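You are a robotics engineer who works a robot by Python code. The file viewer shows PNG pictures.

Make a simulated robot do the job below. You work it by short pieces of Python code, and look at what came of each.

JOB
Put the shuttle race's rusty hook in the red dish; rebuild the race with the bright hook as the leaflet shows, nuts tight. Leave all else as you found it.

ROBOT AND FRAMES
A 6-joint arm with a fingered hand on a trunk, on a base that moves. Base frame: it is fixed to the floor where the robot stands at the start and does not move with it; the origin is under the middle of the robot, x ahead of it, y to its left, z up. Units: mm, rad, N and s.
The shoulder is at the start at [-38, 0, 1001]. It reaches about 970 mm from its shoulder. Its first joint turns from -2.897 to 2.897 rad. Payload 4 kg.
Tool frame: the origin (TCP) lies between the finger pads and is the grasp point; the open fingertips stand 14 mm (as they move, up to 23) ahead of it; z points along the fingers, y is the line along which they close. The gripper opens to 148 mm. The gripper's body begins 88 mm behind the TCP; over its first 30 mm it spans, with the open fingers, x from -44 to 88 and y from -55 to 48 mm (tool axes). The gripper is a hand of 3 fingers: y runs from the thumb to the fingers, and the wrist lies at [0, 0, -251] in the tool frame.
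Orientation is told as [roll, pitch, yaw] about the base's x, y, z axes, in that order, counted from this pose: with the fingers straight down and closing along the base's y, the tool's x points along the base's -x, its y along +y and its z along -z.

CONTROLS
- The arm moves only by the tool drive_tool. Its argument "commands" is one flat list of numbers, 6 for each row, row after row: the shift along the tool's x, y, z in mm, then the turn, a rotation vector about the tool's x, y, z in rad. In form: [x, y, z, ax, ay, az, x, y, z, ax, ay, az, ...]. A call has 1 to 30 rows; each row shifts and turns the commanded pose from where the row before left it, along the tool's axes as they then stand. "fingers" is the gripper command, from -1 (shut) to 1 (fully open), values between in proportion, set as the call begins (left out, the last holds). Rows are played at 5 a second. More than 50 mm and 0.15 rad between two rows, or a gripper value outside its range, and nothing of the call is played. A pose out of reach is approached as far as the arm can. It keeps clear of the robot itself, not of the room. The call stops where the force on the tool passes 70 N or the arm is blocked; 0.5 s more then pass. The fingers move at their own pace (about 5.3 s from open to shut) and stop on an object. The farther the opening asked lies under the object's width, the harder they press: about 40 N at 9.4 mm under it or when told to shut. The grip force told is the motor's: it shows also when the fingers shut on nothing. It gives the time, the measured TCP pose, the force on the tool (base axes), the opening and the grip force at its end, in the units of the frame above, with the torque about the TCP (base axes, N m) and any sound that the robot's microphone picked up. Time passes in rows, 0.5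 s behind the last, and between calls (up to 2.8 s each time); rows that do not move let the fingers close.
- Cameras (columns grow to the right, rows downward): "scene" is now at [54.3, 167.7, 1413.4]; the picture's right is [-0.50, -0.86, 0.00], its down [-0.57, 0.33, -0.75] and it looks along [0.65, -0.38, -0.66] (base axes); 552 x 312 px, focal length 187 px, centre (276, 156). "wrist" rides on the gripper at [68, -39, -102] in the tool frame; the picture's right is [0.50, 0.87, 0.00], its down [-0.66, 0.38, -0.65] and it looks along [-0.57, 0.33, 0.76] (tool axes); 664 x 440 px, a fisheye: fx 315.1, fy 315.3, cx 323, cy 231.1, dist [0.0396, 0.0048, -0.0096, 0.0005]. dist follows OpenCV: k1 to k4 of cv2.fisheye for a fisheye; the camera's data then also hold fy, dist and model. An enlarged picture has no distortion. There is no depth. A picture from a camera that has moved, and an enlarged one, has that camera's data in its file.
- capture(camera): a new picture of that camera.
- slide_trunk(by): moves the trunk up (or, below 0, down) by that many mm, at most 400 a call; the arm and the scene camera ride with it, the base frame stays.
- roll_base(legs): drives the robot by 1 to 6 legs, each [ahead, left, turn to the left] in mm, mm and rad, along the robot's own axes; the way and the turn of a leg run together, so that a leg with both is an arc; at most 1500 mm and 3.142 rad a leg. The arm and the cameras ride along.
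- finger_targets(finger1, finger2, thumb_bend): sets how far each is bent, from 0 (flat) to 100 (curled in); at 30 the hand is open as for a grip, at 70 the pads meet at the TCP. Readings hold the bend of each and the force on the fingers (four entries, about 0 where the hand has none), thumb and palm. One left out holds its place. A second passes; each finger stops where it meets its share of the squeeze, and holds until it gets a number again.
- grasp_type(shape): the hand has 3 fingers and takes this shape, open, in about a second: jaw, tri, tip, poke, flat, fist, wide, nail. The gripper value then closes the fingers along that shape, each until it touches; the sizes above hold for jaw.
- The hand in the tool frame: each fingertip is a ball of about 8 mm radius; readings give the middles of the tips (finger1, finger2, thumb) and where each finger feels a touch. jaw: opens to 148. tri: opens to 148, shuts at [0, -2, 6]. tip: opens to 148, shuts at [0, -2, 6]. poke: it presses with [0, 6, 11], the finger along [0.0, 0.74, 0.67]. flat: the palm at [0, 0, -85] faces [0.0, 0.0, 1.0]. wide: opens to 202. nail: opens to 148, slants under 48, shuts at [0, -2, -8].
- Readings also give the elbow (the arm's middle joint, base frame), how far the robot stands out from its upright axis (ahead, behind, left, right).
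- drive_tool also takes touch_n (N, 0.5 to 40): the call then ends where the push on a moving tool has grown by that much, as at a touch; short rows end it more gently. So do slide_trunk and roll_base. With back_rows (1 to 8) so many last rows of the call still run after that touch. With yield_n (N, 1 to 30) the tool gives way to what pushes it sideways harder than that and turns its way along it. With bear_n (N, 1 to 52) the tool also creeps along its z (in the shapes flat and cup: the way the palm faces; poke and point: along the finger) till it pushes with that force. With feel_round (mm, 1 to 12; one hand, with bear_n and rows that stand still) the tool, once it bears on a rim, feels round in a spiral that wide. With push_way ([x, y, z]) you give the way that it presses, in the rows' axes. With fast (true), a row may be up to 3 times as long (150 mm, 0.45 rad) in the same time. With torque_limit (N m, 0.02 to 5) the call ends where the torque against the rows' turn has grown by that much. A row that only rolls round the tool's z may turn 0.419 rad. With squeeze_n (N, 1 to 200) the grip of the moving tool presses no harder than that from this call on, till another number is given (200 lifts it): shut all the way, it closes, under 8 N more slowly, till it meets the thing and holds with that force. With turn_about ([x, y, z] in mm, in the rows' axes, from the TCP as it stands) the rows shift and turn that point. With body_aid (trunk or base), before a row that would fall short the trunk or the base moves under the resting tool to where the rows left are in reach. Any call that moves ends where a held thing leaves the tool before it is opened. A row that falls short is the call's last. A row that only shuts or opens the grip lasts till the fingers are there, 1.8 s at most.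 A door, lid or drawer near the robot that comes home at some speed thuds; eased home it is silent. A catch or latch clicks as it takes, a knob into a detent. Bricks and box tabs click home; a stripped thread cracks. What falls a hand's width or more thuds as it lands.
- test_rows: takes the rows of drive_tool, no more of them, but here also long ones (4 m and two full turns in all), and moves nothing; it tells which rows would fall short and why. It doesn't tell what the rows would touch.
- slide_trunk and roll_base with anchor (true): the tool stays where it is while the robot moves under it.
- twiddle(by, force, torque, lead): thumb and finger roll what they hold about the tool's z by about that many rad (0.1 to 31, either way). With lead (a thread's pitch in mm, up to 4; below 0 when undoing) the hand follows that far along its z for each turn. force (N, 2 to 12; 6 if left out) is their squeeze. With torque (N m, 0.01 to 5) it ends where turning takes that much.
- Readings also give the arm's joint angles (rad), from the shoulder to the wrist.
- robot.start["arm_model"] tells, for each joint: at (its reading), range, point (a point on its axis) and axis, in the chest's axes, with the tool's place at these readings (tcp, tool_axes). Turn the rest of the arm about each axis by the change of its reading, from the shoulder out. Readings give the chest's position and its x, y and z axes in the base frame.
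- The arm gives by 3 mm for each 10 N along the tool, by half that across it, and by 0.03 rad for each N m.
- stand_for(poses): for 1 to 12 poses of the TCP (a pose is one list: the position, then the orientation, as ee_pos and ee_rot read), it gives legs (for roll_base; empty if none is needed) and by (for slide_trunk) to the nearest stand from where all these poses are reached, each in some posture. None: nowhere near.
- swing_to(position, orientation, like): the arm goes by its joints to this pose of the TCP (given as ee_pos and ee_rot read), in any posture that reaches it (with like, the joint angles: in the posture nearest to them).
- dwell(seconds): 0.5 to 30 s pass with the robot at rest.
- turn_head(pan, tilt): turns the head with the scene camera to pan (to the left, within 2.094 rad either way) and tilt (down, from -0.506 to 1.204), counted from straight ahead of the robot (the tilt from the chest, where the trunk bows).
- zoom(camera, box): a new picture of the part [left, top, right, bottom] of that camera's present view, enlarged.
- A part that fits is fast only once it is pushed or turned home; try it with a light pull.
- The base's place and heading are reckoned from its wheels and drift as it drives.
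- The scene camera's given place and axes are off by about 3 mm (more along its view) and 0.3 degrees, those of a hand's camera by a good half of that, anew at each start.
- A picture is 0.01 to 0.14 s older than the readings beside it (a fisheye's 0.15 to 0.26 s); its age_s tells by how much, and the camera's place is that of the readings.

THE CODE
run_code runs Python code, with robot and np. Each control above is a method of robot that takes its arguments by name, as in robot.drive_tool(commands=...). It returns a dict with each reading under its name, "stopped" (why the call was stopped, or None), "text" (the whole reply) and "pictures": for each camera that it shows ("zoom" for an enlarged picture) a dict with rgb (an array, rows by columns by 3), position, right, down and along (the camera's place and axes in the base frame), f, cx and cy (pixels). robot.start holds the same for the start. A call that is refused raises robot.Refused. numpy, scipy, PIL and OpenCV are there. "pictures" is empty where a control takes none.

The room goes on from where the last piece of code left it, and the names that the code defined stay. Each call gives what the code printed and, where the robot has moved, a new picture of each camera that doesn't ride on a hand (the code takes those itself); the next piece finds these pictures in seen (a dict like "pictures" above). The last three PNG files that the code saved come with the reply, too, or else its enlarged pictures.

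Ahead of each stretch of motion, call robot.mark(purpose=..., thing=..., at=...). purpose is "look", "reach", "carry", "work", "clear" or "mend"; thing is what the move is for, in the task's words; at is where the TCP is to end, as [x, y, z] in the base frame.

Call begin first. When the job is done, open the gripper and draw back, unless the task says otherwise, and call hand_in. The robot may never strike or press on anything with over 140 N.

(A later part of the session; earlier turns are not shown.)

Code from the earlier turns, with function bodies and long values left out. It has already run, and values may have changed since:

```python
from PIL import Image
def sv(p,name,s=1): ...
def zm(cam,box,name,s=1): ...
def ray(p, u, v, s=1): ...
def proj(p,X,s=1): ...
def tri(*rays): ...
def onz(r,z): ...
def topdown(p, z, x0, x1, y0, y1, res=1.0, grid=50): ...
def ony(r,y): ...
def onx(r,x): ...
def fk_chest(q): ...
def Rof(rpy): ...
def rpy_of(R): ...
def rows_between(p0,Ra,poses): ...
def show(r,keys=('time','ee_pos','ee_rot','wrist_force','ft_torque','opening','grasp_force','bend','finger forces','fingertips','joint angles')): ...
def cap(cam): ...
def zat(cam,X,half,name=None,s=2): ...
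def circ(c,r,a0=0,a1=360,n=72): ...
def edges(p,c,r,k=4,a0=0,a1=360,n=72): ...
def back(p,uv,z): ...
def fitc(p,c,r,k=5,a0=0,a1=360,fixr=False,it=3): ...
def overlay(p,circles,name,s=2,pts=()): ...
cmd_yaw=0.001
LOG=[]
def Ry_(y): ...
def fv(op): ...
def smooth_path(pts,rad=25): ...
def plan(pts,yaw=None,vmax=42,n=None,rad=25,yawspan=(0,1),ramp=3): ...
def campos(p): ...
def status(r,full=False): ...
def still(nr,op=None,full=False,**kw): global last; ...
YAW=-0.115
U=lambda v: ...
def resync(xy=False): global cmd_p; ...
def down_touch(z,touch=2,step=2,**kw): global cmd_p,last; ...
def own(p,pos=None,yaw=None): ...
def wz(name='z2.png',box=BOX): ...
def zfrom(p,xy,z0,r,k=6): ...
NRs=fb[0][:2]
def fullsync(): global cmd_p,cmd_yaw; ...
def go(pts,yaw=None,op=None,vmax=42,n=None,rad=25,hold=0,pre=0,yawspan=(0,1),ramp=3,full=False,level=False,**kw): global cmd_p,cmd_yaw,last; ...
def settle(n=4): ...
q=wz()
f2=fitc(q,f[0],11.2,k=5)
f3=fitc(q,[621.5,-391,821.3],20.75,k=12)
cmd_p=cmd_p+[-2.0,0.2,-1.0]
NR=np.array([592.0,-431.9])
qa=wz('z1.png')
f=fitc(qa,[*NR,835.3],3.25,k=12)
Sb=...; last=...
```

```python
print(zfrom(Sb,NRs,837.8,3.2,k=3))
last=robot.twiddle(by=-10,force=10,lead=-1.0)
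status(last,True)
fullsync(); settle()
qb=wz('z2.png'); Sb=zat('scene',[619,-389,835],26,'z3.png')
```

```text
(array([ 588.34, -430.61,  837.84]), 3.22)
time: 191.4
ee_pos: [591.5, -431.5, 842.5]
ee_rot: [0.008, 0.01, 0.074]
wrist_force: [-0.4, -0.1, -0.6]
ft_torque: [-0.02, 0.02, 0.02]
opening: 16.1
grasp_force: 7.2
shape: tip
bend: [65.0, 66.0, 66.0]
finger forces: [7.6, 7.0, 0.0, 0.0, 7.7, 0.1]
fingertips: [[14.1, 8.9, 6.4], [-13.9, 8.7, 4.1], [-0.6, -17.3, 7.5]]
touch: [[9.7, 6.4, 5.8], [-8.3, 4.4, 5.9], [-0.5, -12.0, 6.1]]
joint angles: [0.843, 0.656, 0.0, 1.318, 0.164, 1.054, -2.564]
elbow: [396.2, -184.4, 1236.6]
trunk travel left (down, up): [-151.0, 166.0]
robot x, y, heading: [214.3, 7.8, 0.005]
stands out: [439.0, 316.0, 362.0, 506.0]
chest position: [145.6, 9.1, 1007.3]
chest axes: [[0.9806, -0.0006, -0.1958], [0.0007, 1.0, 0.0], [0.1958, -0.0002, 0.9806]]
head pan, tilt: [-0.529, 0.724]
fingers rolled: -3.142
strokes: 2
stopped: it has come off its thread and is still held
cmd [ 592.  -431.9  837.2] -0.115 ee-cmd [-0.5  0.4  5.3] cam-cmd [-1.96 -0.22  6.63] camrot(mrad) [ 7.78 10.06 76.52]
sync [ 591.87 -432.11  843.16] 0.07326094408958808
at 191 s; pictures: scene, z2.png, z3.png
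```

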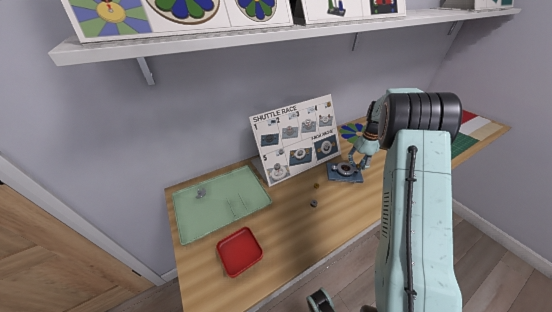

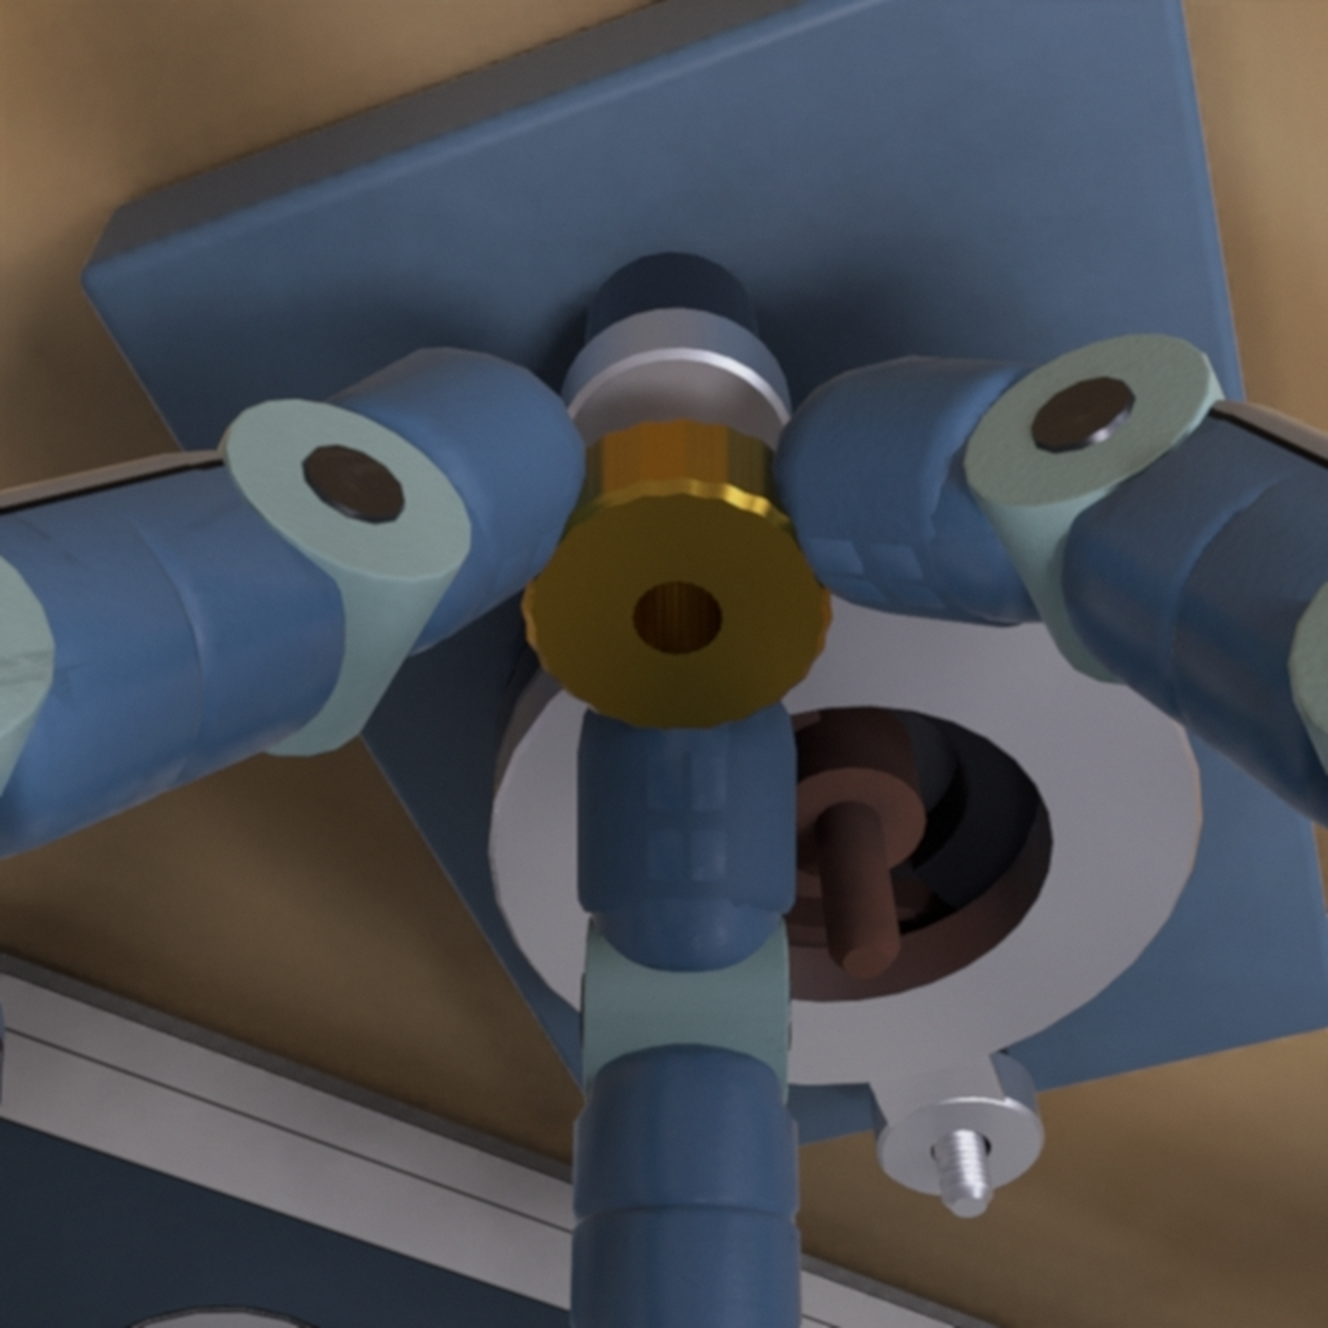

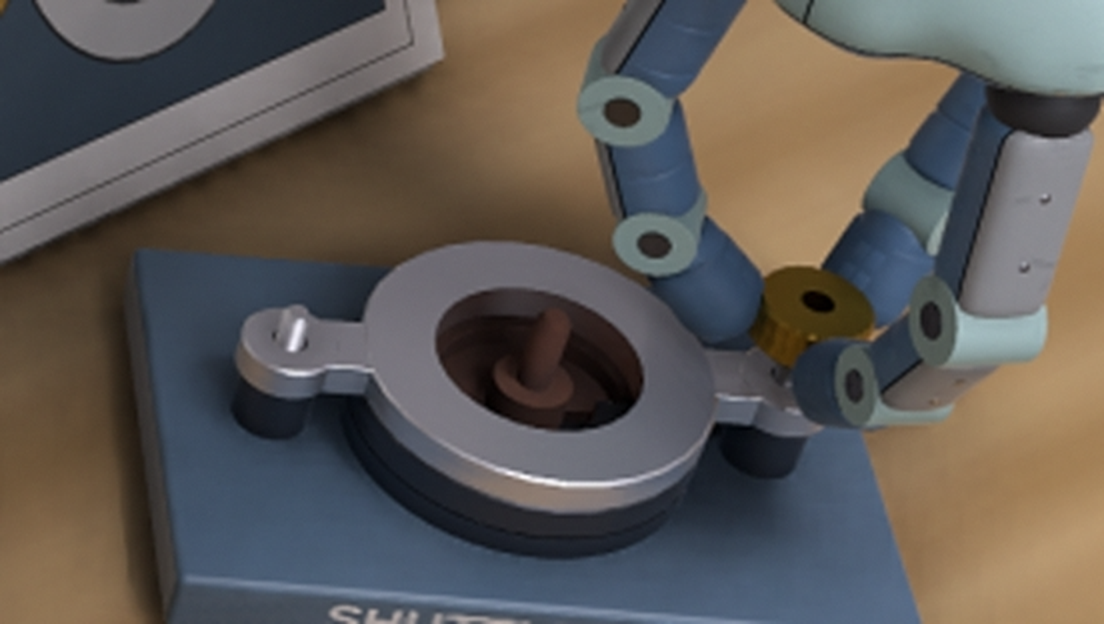

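```python
robot.mark(purpose='carry',thing='right nut',at=[535,-300,795])
go([cmd_p+[0,0,7]],vmax=3,ramp=2,op=0,squeeze_n=12)
assert last['stopped'] is None
go([[cmd_p[0],cmd_p[1],868],[535,-300,856],[535,-300,801]],yaw=YAW,rad=30,vmax=32,level=2)
assert last['stopped'] is None
down_touch(790,touch=2,step=1.5)
PARK_R=cmd_p.copy(); PARK_R_meas=0.5*(LOG[-1][2]+LOG[-1][4])
robot.mark(purpose='clear',thing='right nut',at=[535,-300,830])
still(3,op=34); settle()
ZW_parkR=wz('z1.png')
C=np.array([621.7,-391.0])
robot.mark(purpose='reach',thing='race ring',at=[C[0],C[1],824])
go([[535,-300,866],[*C,870],[*C,850]],rad=35,op=90,n=12)
settle(6)
BOXW=[153,61,493,401]
q=wz('z2.png',BOXW)
f3=fitc(q,[*C,821.3],20.75,k=12); print(f3)
f4=fitc(q,f3[0],35.5,k=4); print(f4)
overlay(q,[f3[:2],f4[:2]],'z2.png')
Sb=zat('scene',[619,-389,835],26,'z3.png')
```

```text
stopped: None | time: 192.5 | ee_pos: [590.7, -432.5, 850.2] | ee_rot: [0.008, 0.01, 0.074] | wrist_force: [-0.2, 0.0, -0.1] | ft_torque: [-0.01, 0.0, -0.01] | opening: 15.8 | grasp_force: 8.8 | bend: [65.0, 66.0, 66.0] | finger forces: [8.4, 8.1, 0.0, 0.1, 9.3, 0.1] | fingertips: [[14.1, 8.9, 6.4], [-13.7, 8.9, 5.2], [0.3, -17.0, 6.0]] | joint angles: [0.846, 0.648, 0.0, 1.311, 0.164, 1.07, -2.564]
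   touch : [[9.1, 6.3, 6.4], [-10.2, 5.0, 6.6], [-1.1, -10.8, 6.3]]
   joints allow a turn about the tool's z of : [5.585, -0.349]
cmd [ 591.87 -432.11  850.16] 0.073 ee-cmd [-1.17 -0.39  0.04] cam-cmd [-1.61 -0.04 -0.04] camrot(mrad) [ 7.4  12.94 73.82]
stopped: None | time: 194.7 | ee_pos: [533.6, -299.4, 800.3] | ee_rot: [0.002, 0.005, -0.117] | wrist_force: [-0.3, 0.6, -0.5] | ft_torque: [-0.01, -0.01, -0.03] | opening: 15.7 | grasp_force: 8.3 | bend: [65.0, 66.0, 66.0] | finger forces: [8.8, 8.1, 0.0, 0.0, 9.1, 0.0] | fingertips: [[14.1, 8.9, 6.4], [-13.7, 8.9, 5.2], [0.3, -17.0, 6.0]] | joint angles: [0.733, 0.408, 0.0, 1.916, 0.208, 0.684, -2.342]
   touch : [[8.2, 6.5, 5.8], [-10.6, 5.8, 6.1], [-0.8, -11.3, 5.8]]
   joints allow a turn about the tool's z of : [5.236, -0.524]
cmd [ 535. -300.  801.] -0.115 ee-cmd [-1.4  0.6 -0.7] cam-cmd [-2.27 -0.47 -0.07] camrot(mrad) [   0.77    2.9  -114.31]
stopped: stopped in row 7: the force on the tool changed by as much as was asked; the commanded pose now lies on the row's line, as far along as the tool got | time: 196.6 | ee_pos: [533.5, -300.7, 795.7] | ee_rot: [0.002, 0.005, -0.117] | wrist_force: [-0.2, 0.4, 0.2] | ft_torque: [-0.03, 0.03, -0.02] | opening: 15.4 | grasp_force: 10.2 | bend: [66.0, 66.0, 66.0] | finger forces: [10.1, 9.8, 0.0, 0.1, 11.5, 0.0] | fingertips: [[12.5, 9.2, 6.1], [-14.1, 7.9, 5.3], [0.3, -17.0, 6.0]] | joint angles: [0.733, 0.419, 0.0, 1.918, 0.211, 0.672, -2.347]
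   touch : [[9.2, 6.6, 6.1], [-9.9, 4.4, 6.0], [-0.5, -12.1, 7.3]]
   joints allow a turn about the tool's z of : [5.236, -0.524]
   stopped in row 7 : the force on the tool changed by as much as was asked; the commanded pose now lies on the row's line, as far along as the tool got
cmd [ 535. -300.  790.] -0.115 ee-cmd [-1.5 -0.7  5.7] cam-cmd [-1.74 -0.38  5.54] camrot(mrad) [   0.23    3.9  -115.19]
stopped: None | time: 197.9 | ee_pos: [533.5, -300.8, 795.5] | ee_rot: [0.002, 0.005, -0.117] | wrist_force: [0.3, -0.2, -0.3] | ft_torque: [0.02, -0.04, 0.01] | opening: 35.5 | grasp_force: 0.1 | bend: [61.0, 61.0, 60.0] | finger forces: [0.0, 0.1, 0.0, 0.0, 0.0, 0.0] | fingertips: [[22.6, 12.7, 6.4], [-22.6, 12.7, 6.2], [0.7, -24.4, 4.5]] | joint angles: [0.735, 0.419, 0.0, 1.918, 0.211, 0.672, -2.347]
   mean force : [0.02, 0.36, 0.28]
   joints allow a turn about the tool's z of : [5.236, -0.524]
cmd [ 535.   -300.    795.62] -0.115 ee-cmd [-1.5  -0.8  -0.12] cam-cmd [-1.74 -0.41 -0.26] camrot(mrad) [   0.85    4.03 -115.19]
stopped: None | time: 200.7 | ee_pos: [621.1, -390.8, 850.1] | ee_rot: [0.002, 0.005, -0.117] | wrist_force: [0.1, -0.1, -0.4] | ft_torque: [0.01, -0.02, -0.01] | opening: 89.4 | grasp_force: 0.2 | bend: [46.0, 46.0, 46.0] | finger forces: [0.0, 0.0, 0.0, 0.0, 0.1, 0.0] | fingertips: [[45.1, 25.6, 6.5], [-45.7, 26.1, 5.8], [-0.7, -52.5, 6.0]] | joint angles: [0.763, 0.614, 0.0, 1.358, 0.157, 1.037, -2.29]
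   joints allow a turn about the tool's z of : [5.236, -0.698]
cmd [ 621.7 -391.   850. ] -0.115 ee-cmd [-0.6  0.2  0.1] cam-cmd [-1.   -0.15 -0.12] camrot(mrad) [   3.      3.57 -114.41]
(array([ 620.81, -390.24,  821.3 ]), 20.58, 0.0, 72)
(array([ 620.48, -390.39,  821.3 ]), 35.13, 0.05, 64)
at 201 s; pictures: scene, z1.png, z2.png, z3.png
```

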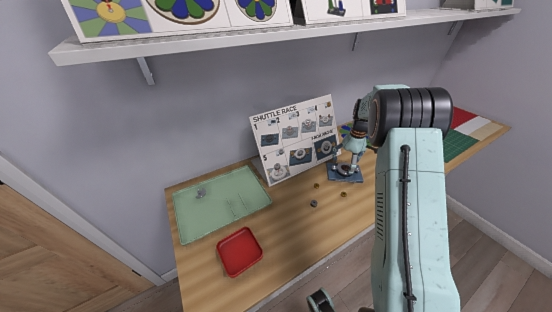

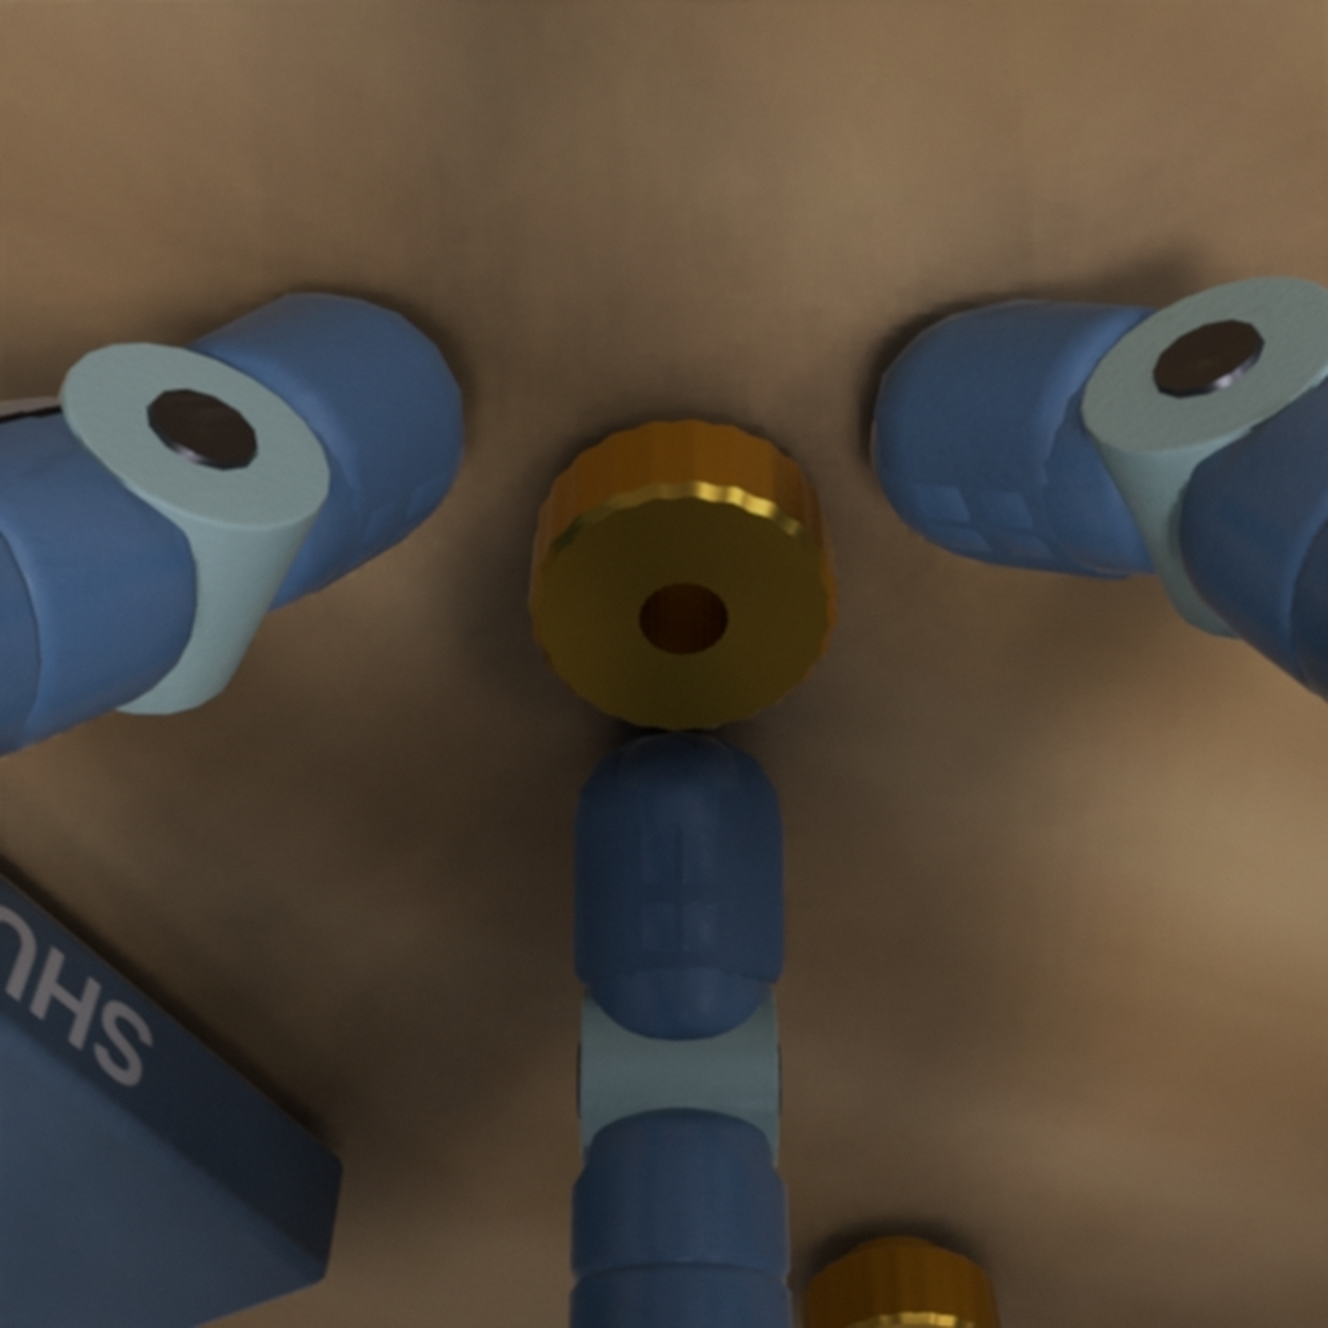

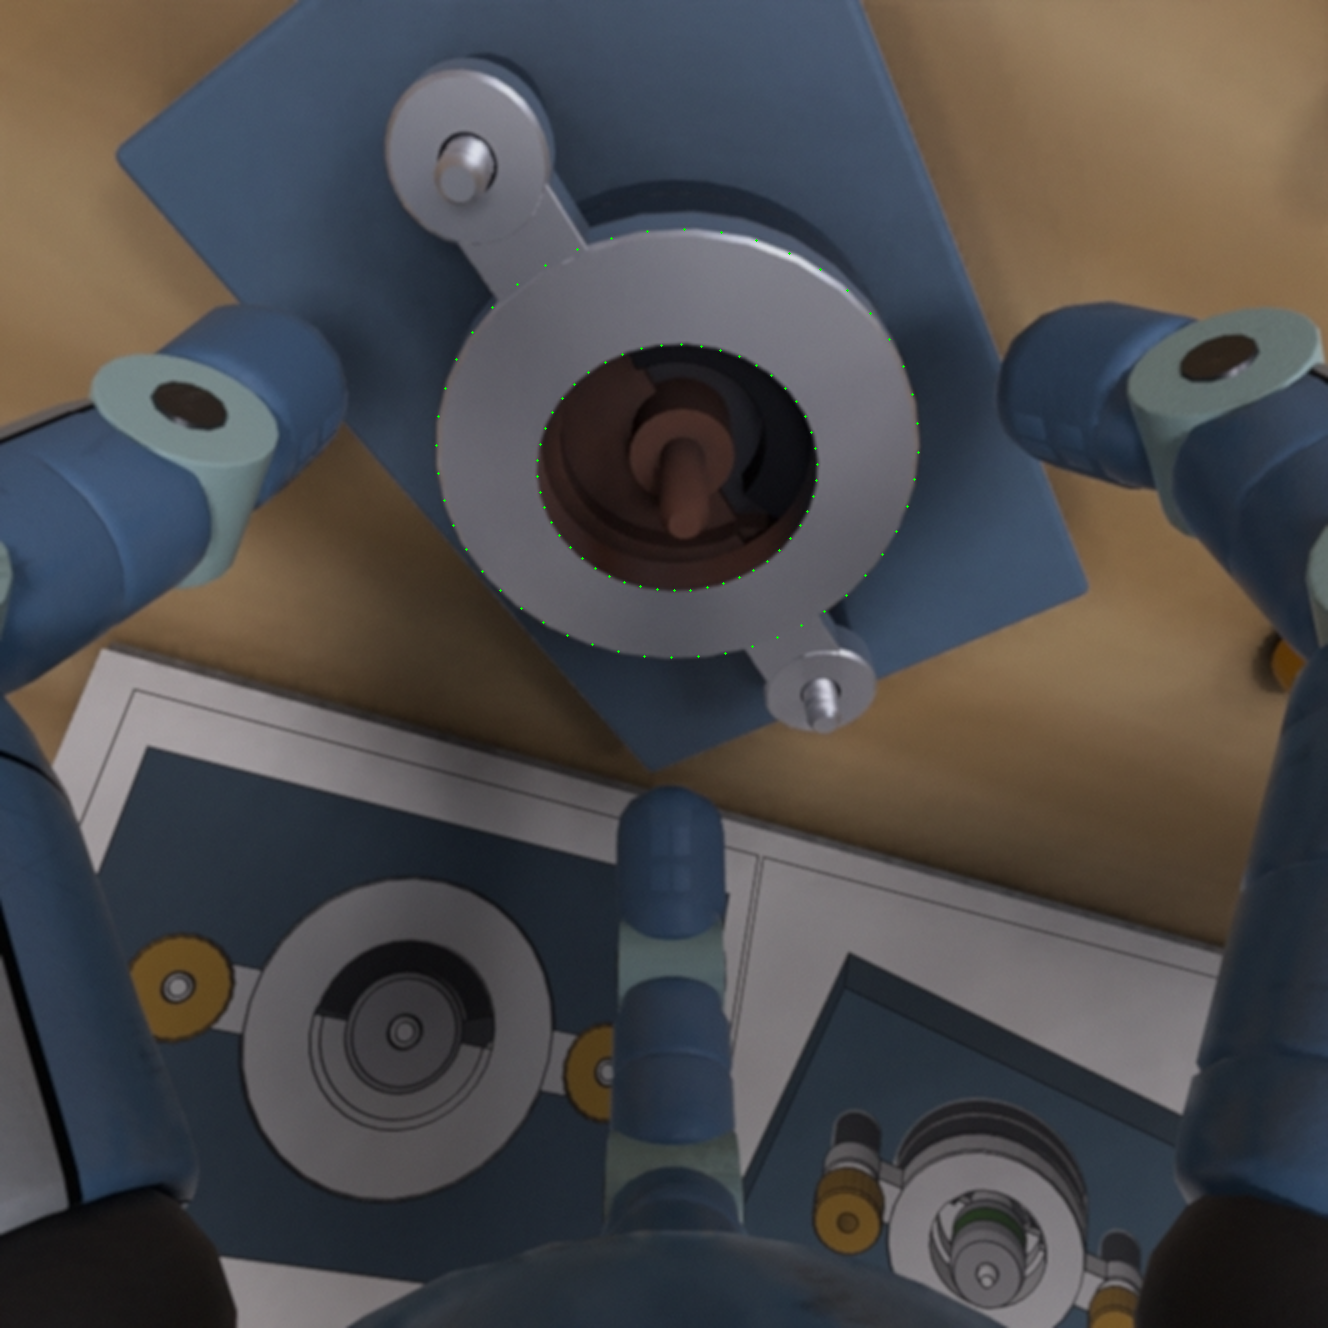

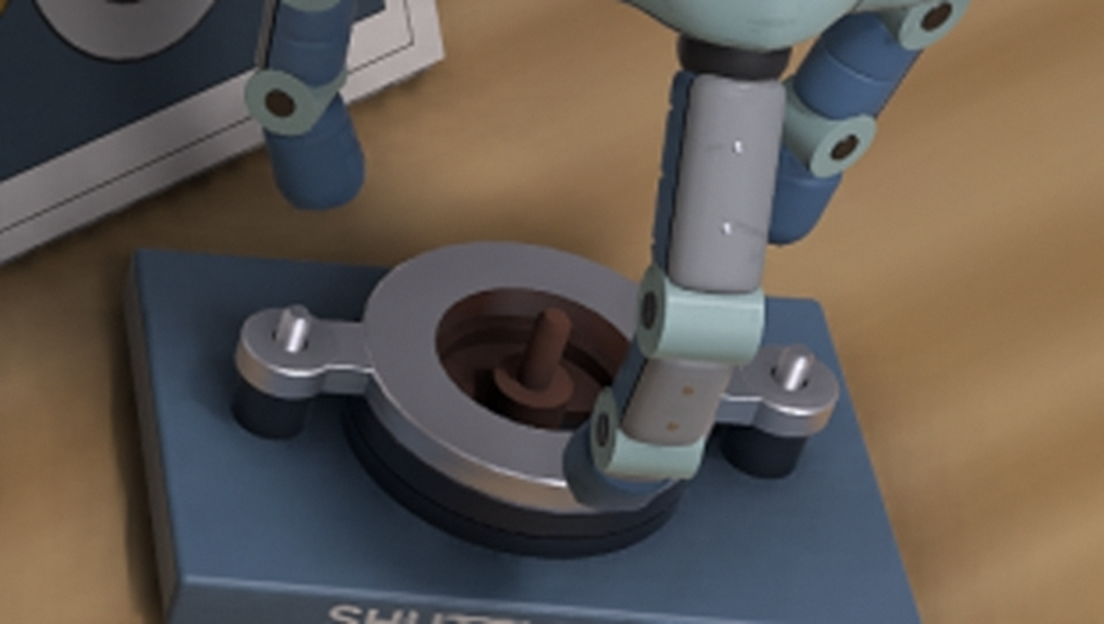

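```python
q_ring0=q; S_ring0=Sb
go([[621.2,-390.4,824]],n=5,op=82,level=3); settle()
qa=wz('z1.png',BOXW)
f3=fitc(qa,[*C,821.3],20.75,k=12); print(f3)
still(5,op=0,squeeze_n=14); settle()
q_ring1=wz('z2.png',BOXW)
f3=fitc(q_ring1,[*C,821.3],20.75,k=12); print(f3)
Sb=zat('scene',[619,-389,835],26,'z3.png')
```

```text
stopped: None | time: 202.0 | ee_pos: [620.6, -390.6, 824.2] | ee_rot: [0.002, 0.005, -0.117] | wrist_force: [0.7, 0.3, -1.6] | ft_torque: [-0.02, -0.01, -0.03] | opening: 81.5 | grasp_force: 0.0 | bend: [48.0, 48.0, 48.0] | finger forces: [0.1, 0.1, 0.1, 0.0, 0.0, 0.0] | fingertips: [[42.4, 24.5, 5.7], [-41.2, 24.1, 5.7], [-0.4, -48.9, 6.9]] | joint angles: [0.756, 0.644, 0.0, 1.382, 0.162, 0.981, -2.293]
   joints allow a turn about the tool's z of : [5.236, -0.698]
cmd [ 621.2 -390.4  824. ] -0.115 ee-cmd [-0.6 -0.2  0.2] cam-cmd [-1.04  0.21 -0.83] camrot(mrad) [   0.97    3.92 -115.01]
(array([ 620.59, -390.99,  821.3 ]), 20.51, 0.0, 72)
stopped: None | time: 203.9 | ee_pos: [620.6, -390.7, 824.0] | ee_rot: [0.002, 0.005, -0.117] | wrist_force: [1.3, 0.4, -0.4] | ft_torque: [-0.01, 0.03, 0.0] | opening: 65.6 | grasp_force: 14.0 | bend: [52.0, 52.0, 52.0] | finger forces: [11.8, 11.6, 0.0, 0.0, 11.7, 0.0] | fingertips: [[34.9, 20.0, 6.1], [-35.0, 20.1, 6.0], [-0.2, -40.3, 5.8]] | joint angles: [0.756, 0.644, 0.0, 1.382, 0.161, 0.981, -2.293]
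   mean force : [0.22, -0.4, -0.13]
   touch : [[30.8, 17.8, 6.0], [-29.8, 18.4, 7.0], [1.4, -34.8, 6.1]]
   joints allow a turn about the tool's z of : [5.236, -0.698]
cmd [ 621.2 -390.4  824. ] -0.115 ee-cmd [-0.6 -0.3  0. ] cam-cmd [-1.07  0.08 -1.05] camrot(mrad) [   0.46    4.02 -114.7 ]
(array([ 621.53, -389.4 ,  821.3 ]), 20.82, 0.0, 72)
at 204 s; pictures: scene, z1.png, z2.png, z3.png
```

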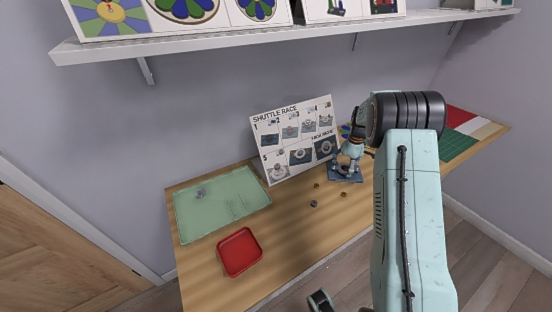

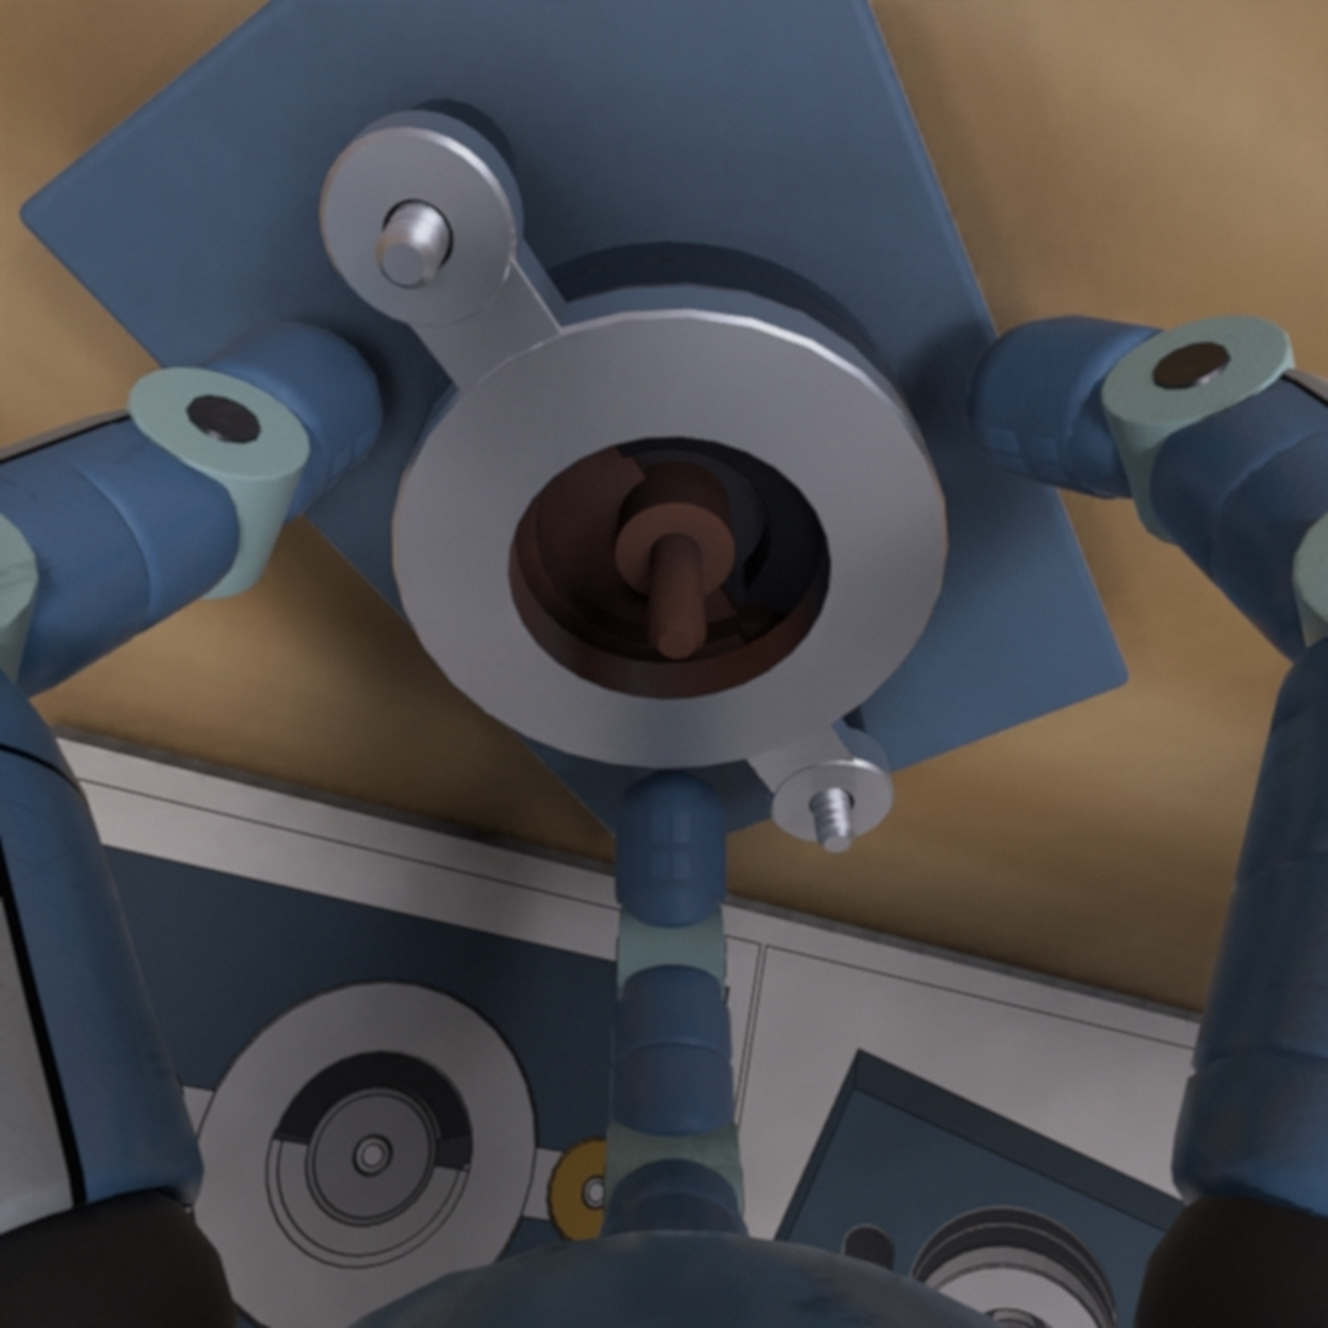

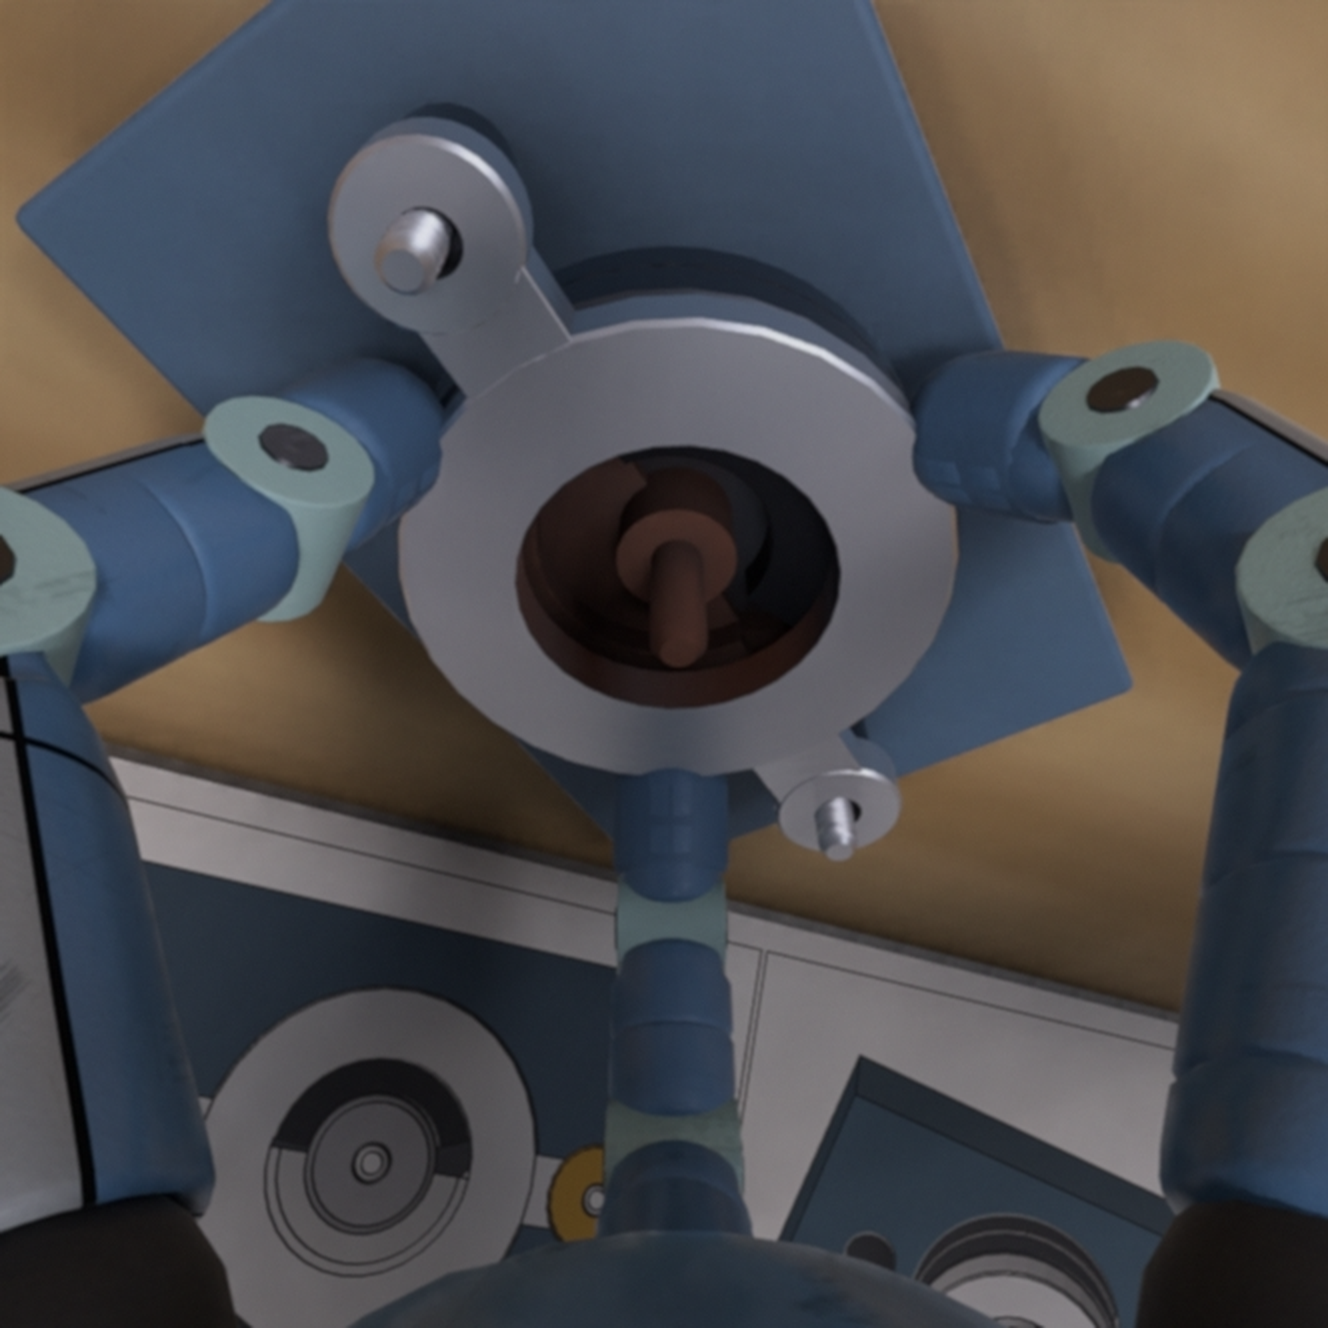

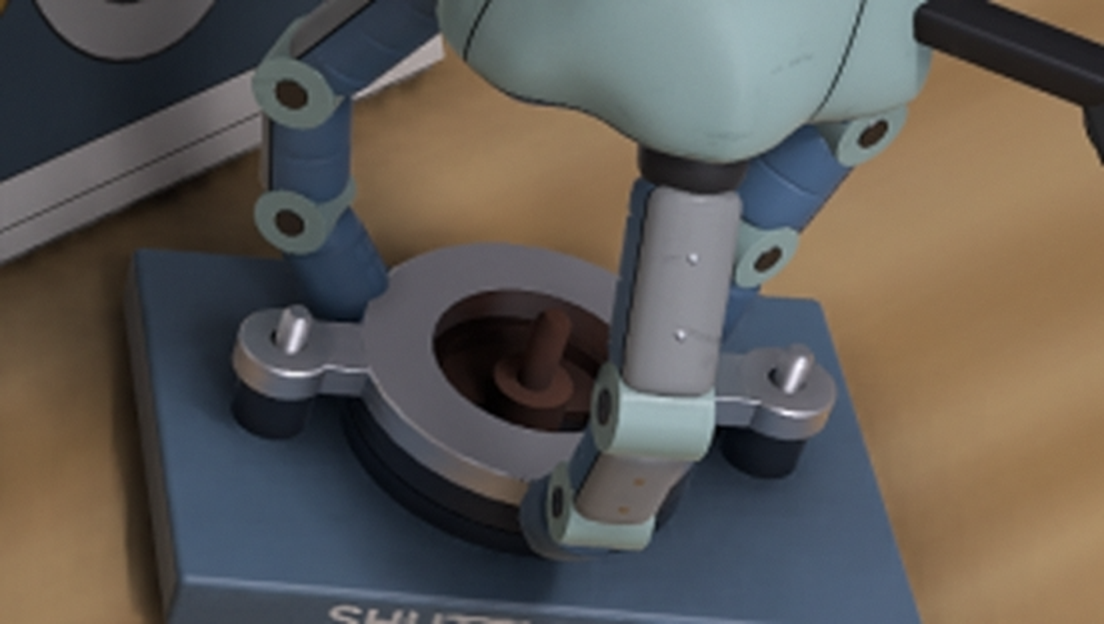

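```python
robot.mark(purpose='carry',thing='race ring',at=[715,90,800])
go([cmd_p+[0.2,-0.9,1.5],[cmd_p[0]+0.2,cmd_p[1]-0.9,847]],vmax=2.5,ramp=2,rad=1,touch_n=6)
ZS_tray=zat('scene',[760,140,785],45,'z1.png')
Image.fromarray(topdown(ZS_tray,789,630,900,0,280,0.25,grid=20)).save('td.png')
q_ring2=wz('z2.png',BOXW)
```

```text
stopped: None | time: 206.3 | ee_pos: [618.7, -391.7, 846.8] | ee_rot: [0.002, 0.003, -0.117] | wrist_force: [-0.5, 0.2, -0.1] | ft_torque: [-0.03, 0.01, 0.03] | opening: 65.7 | grasp_force: 13.8 | bend: [52.0, 53.0, 52.0] | finger forces: [13.0, 11.6, 0.0, 0.1, 12.4, 0.1] | fingertips: [[36.2, 20.1, 5.4], [-35.0, 20.1, 6.0], [-0.2, -40.3, 5.8]] | joint angles: [0.764, 0.614, 0.0, 1.367, 0.159, 1.026, -2.293]
   touch : [[31.3, 17.1, 5.8], [-30.1, 17.7, 6.5], [0.1, -34.9, 6.5]]
   joints allow a turn about the tool's z of : [5.236, -0.698]
cmd [ 621.4 -391.3  847. ] -0.115 ee-cmd [-2.7 -0.4 -0.2] cam-cmd [-2.99  0.49 -0.52] camrot(mrad) [   1.21    2.47 -115.3 ]
at 206 s; pictures: scene, z1.png, td.png, z2.png
```

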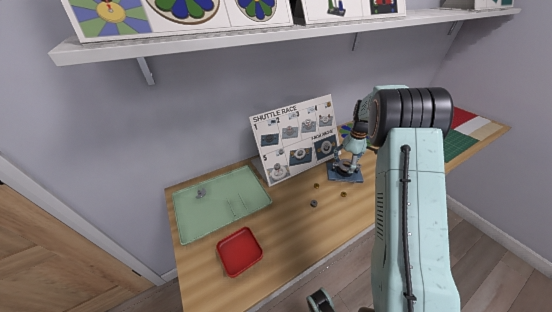

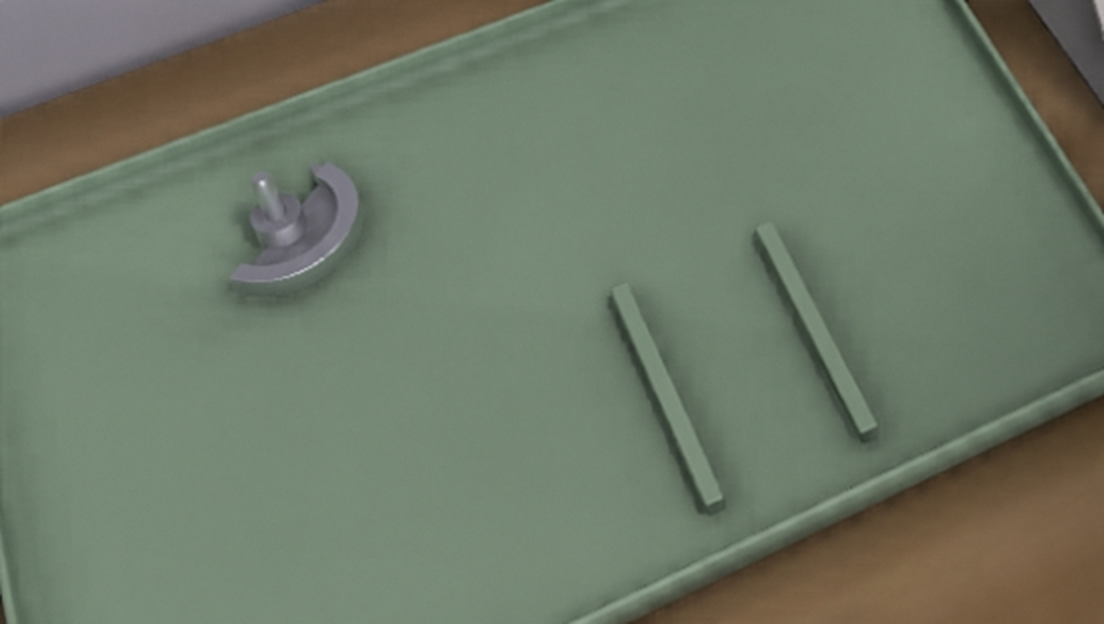

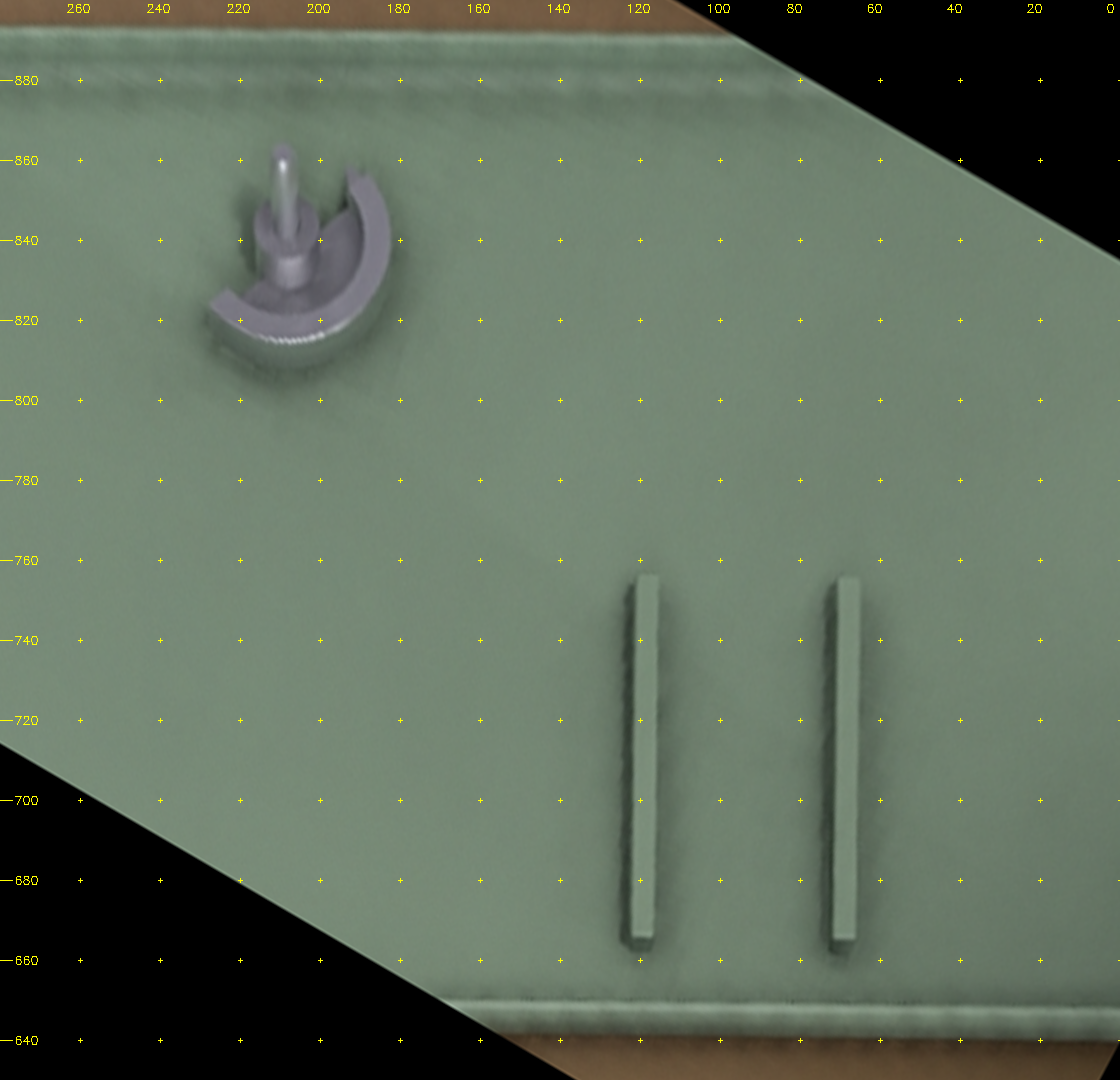

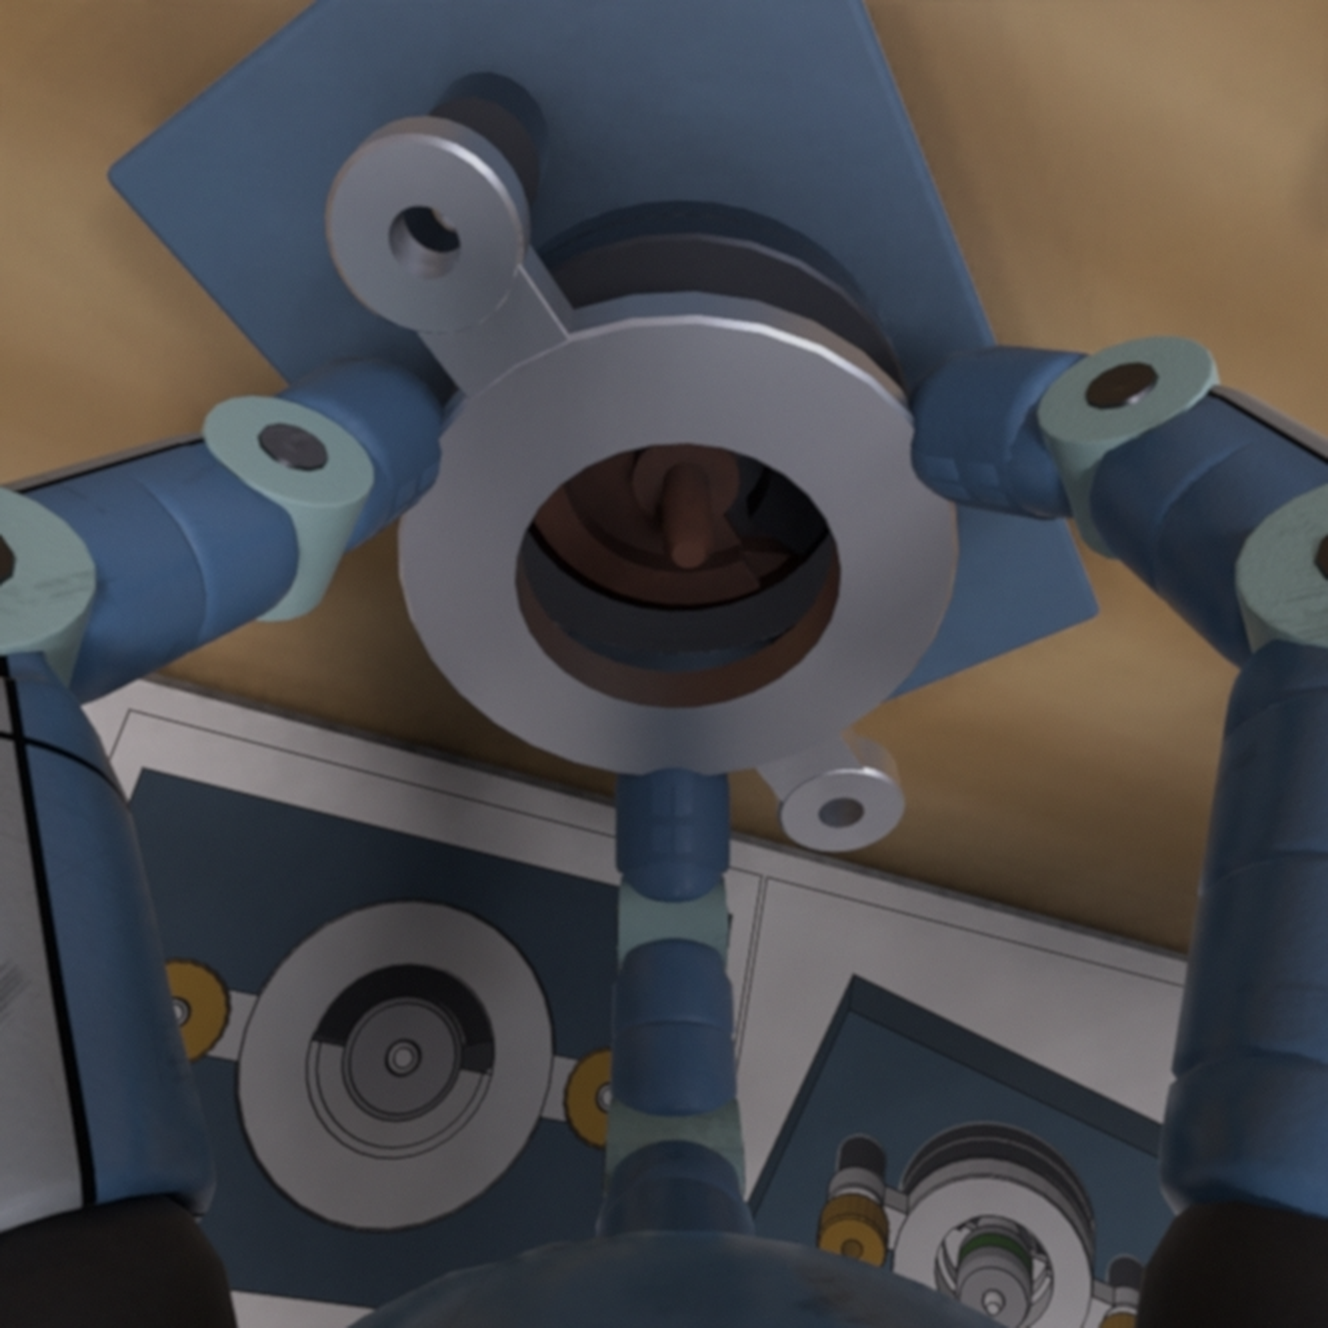

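```python
q_ring2=wz('z3.png',BOXW); REF_ring=dict(cmd=cmd_p.copy(),w=q_ring2)
go([[cmd_p[0],cmd_p[1],885],[635,-110,885],[713,92,865],[713,92,818]],yaw=0.51,rad=60,yawspan=(0.1,0.9))
```

```text
stopped: None | time: 210.0 | ee_pos: [712.2, 92.0, 818.5] | ee_rot: [0.004, -0.006, 0.51] | wrist_force: [0.5, 0.4, -0.7] | ft_torque: [0.04, 0.0, 0.03] | opening: 65.6 | grasp_force: 14.3 | bend: [52.0, 53.0, 52.0] | finger forces: [12.7, 12.0, 0.0, 0.0, 11.8, 0.0] | fingertips: [[36.2, 20.1, 5.4], [-34.5, 19.7, 5.1], [-0.2, -40.3, 5.8]] | joint angles: [-0.161, 0.469, 0.0, 1.639, -0.038, 0.834, -1.897]
   touch : [[30.5, 17.7, 5.2], [-29.7, 18.4, 5.6], [1.0, -35.1, 6.5]]
   joints allow a turn about the tool's z of : [4.887, -1.047]
cmd [713.  92. 818.] 0.51 ee-cmd [-0.8  0.   0.5] cam-cmd [-0.26  0.7   0.07] camrot(mrad) [  1.48  -3.24 509.46]
at 210 s; pictures: scene, z3.png
```

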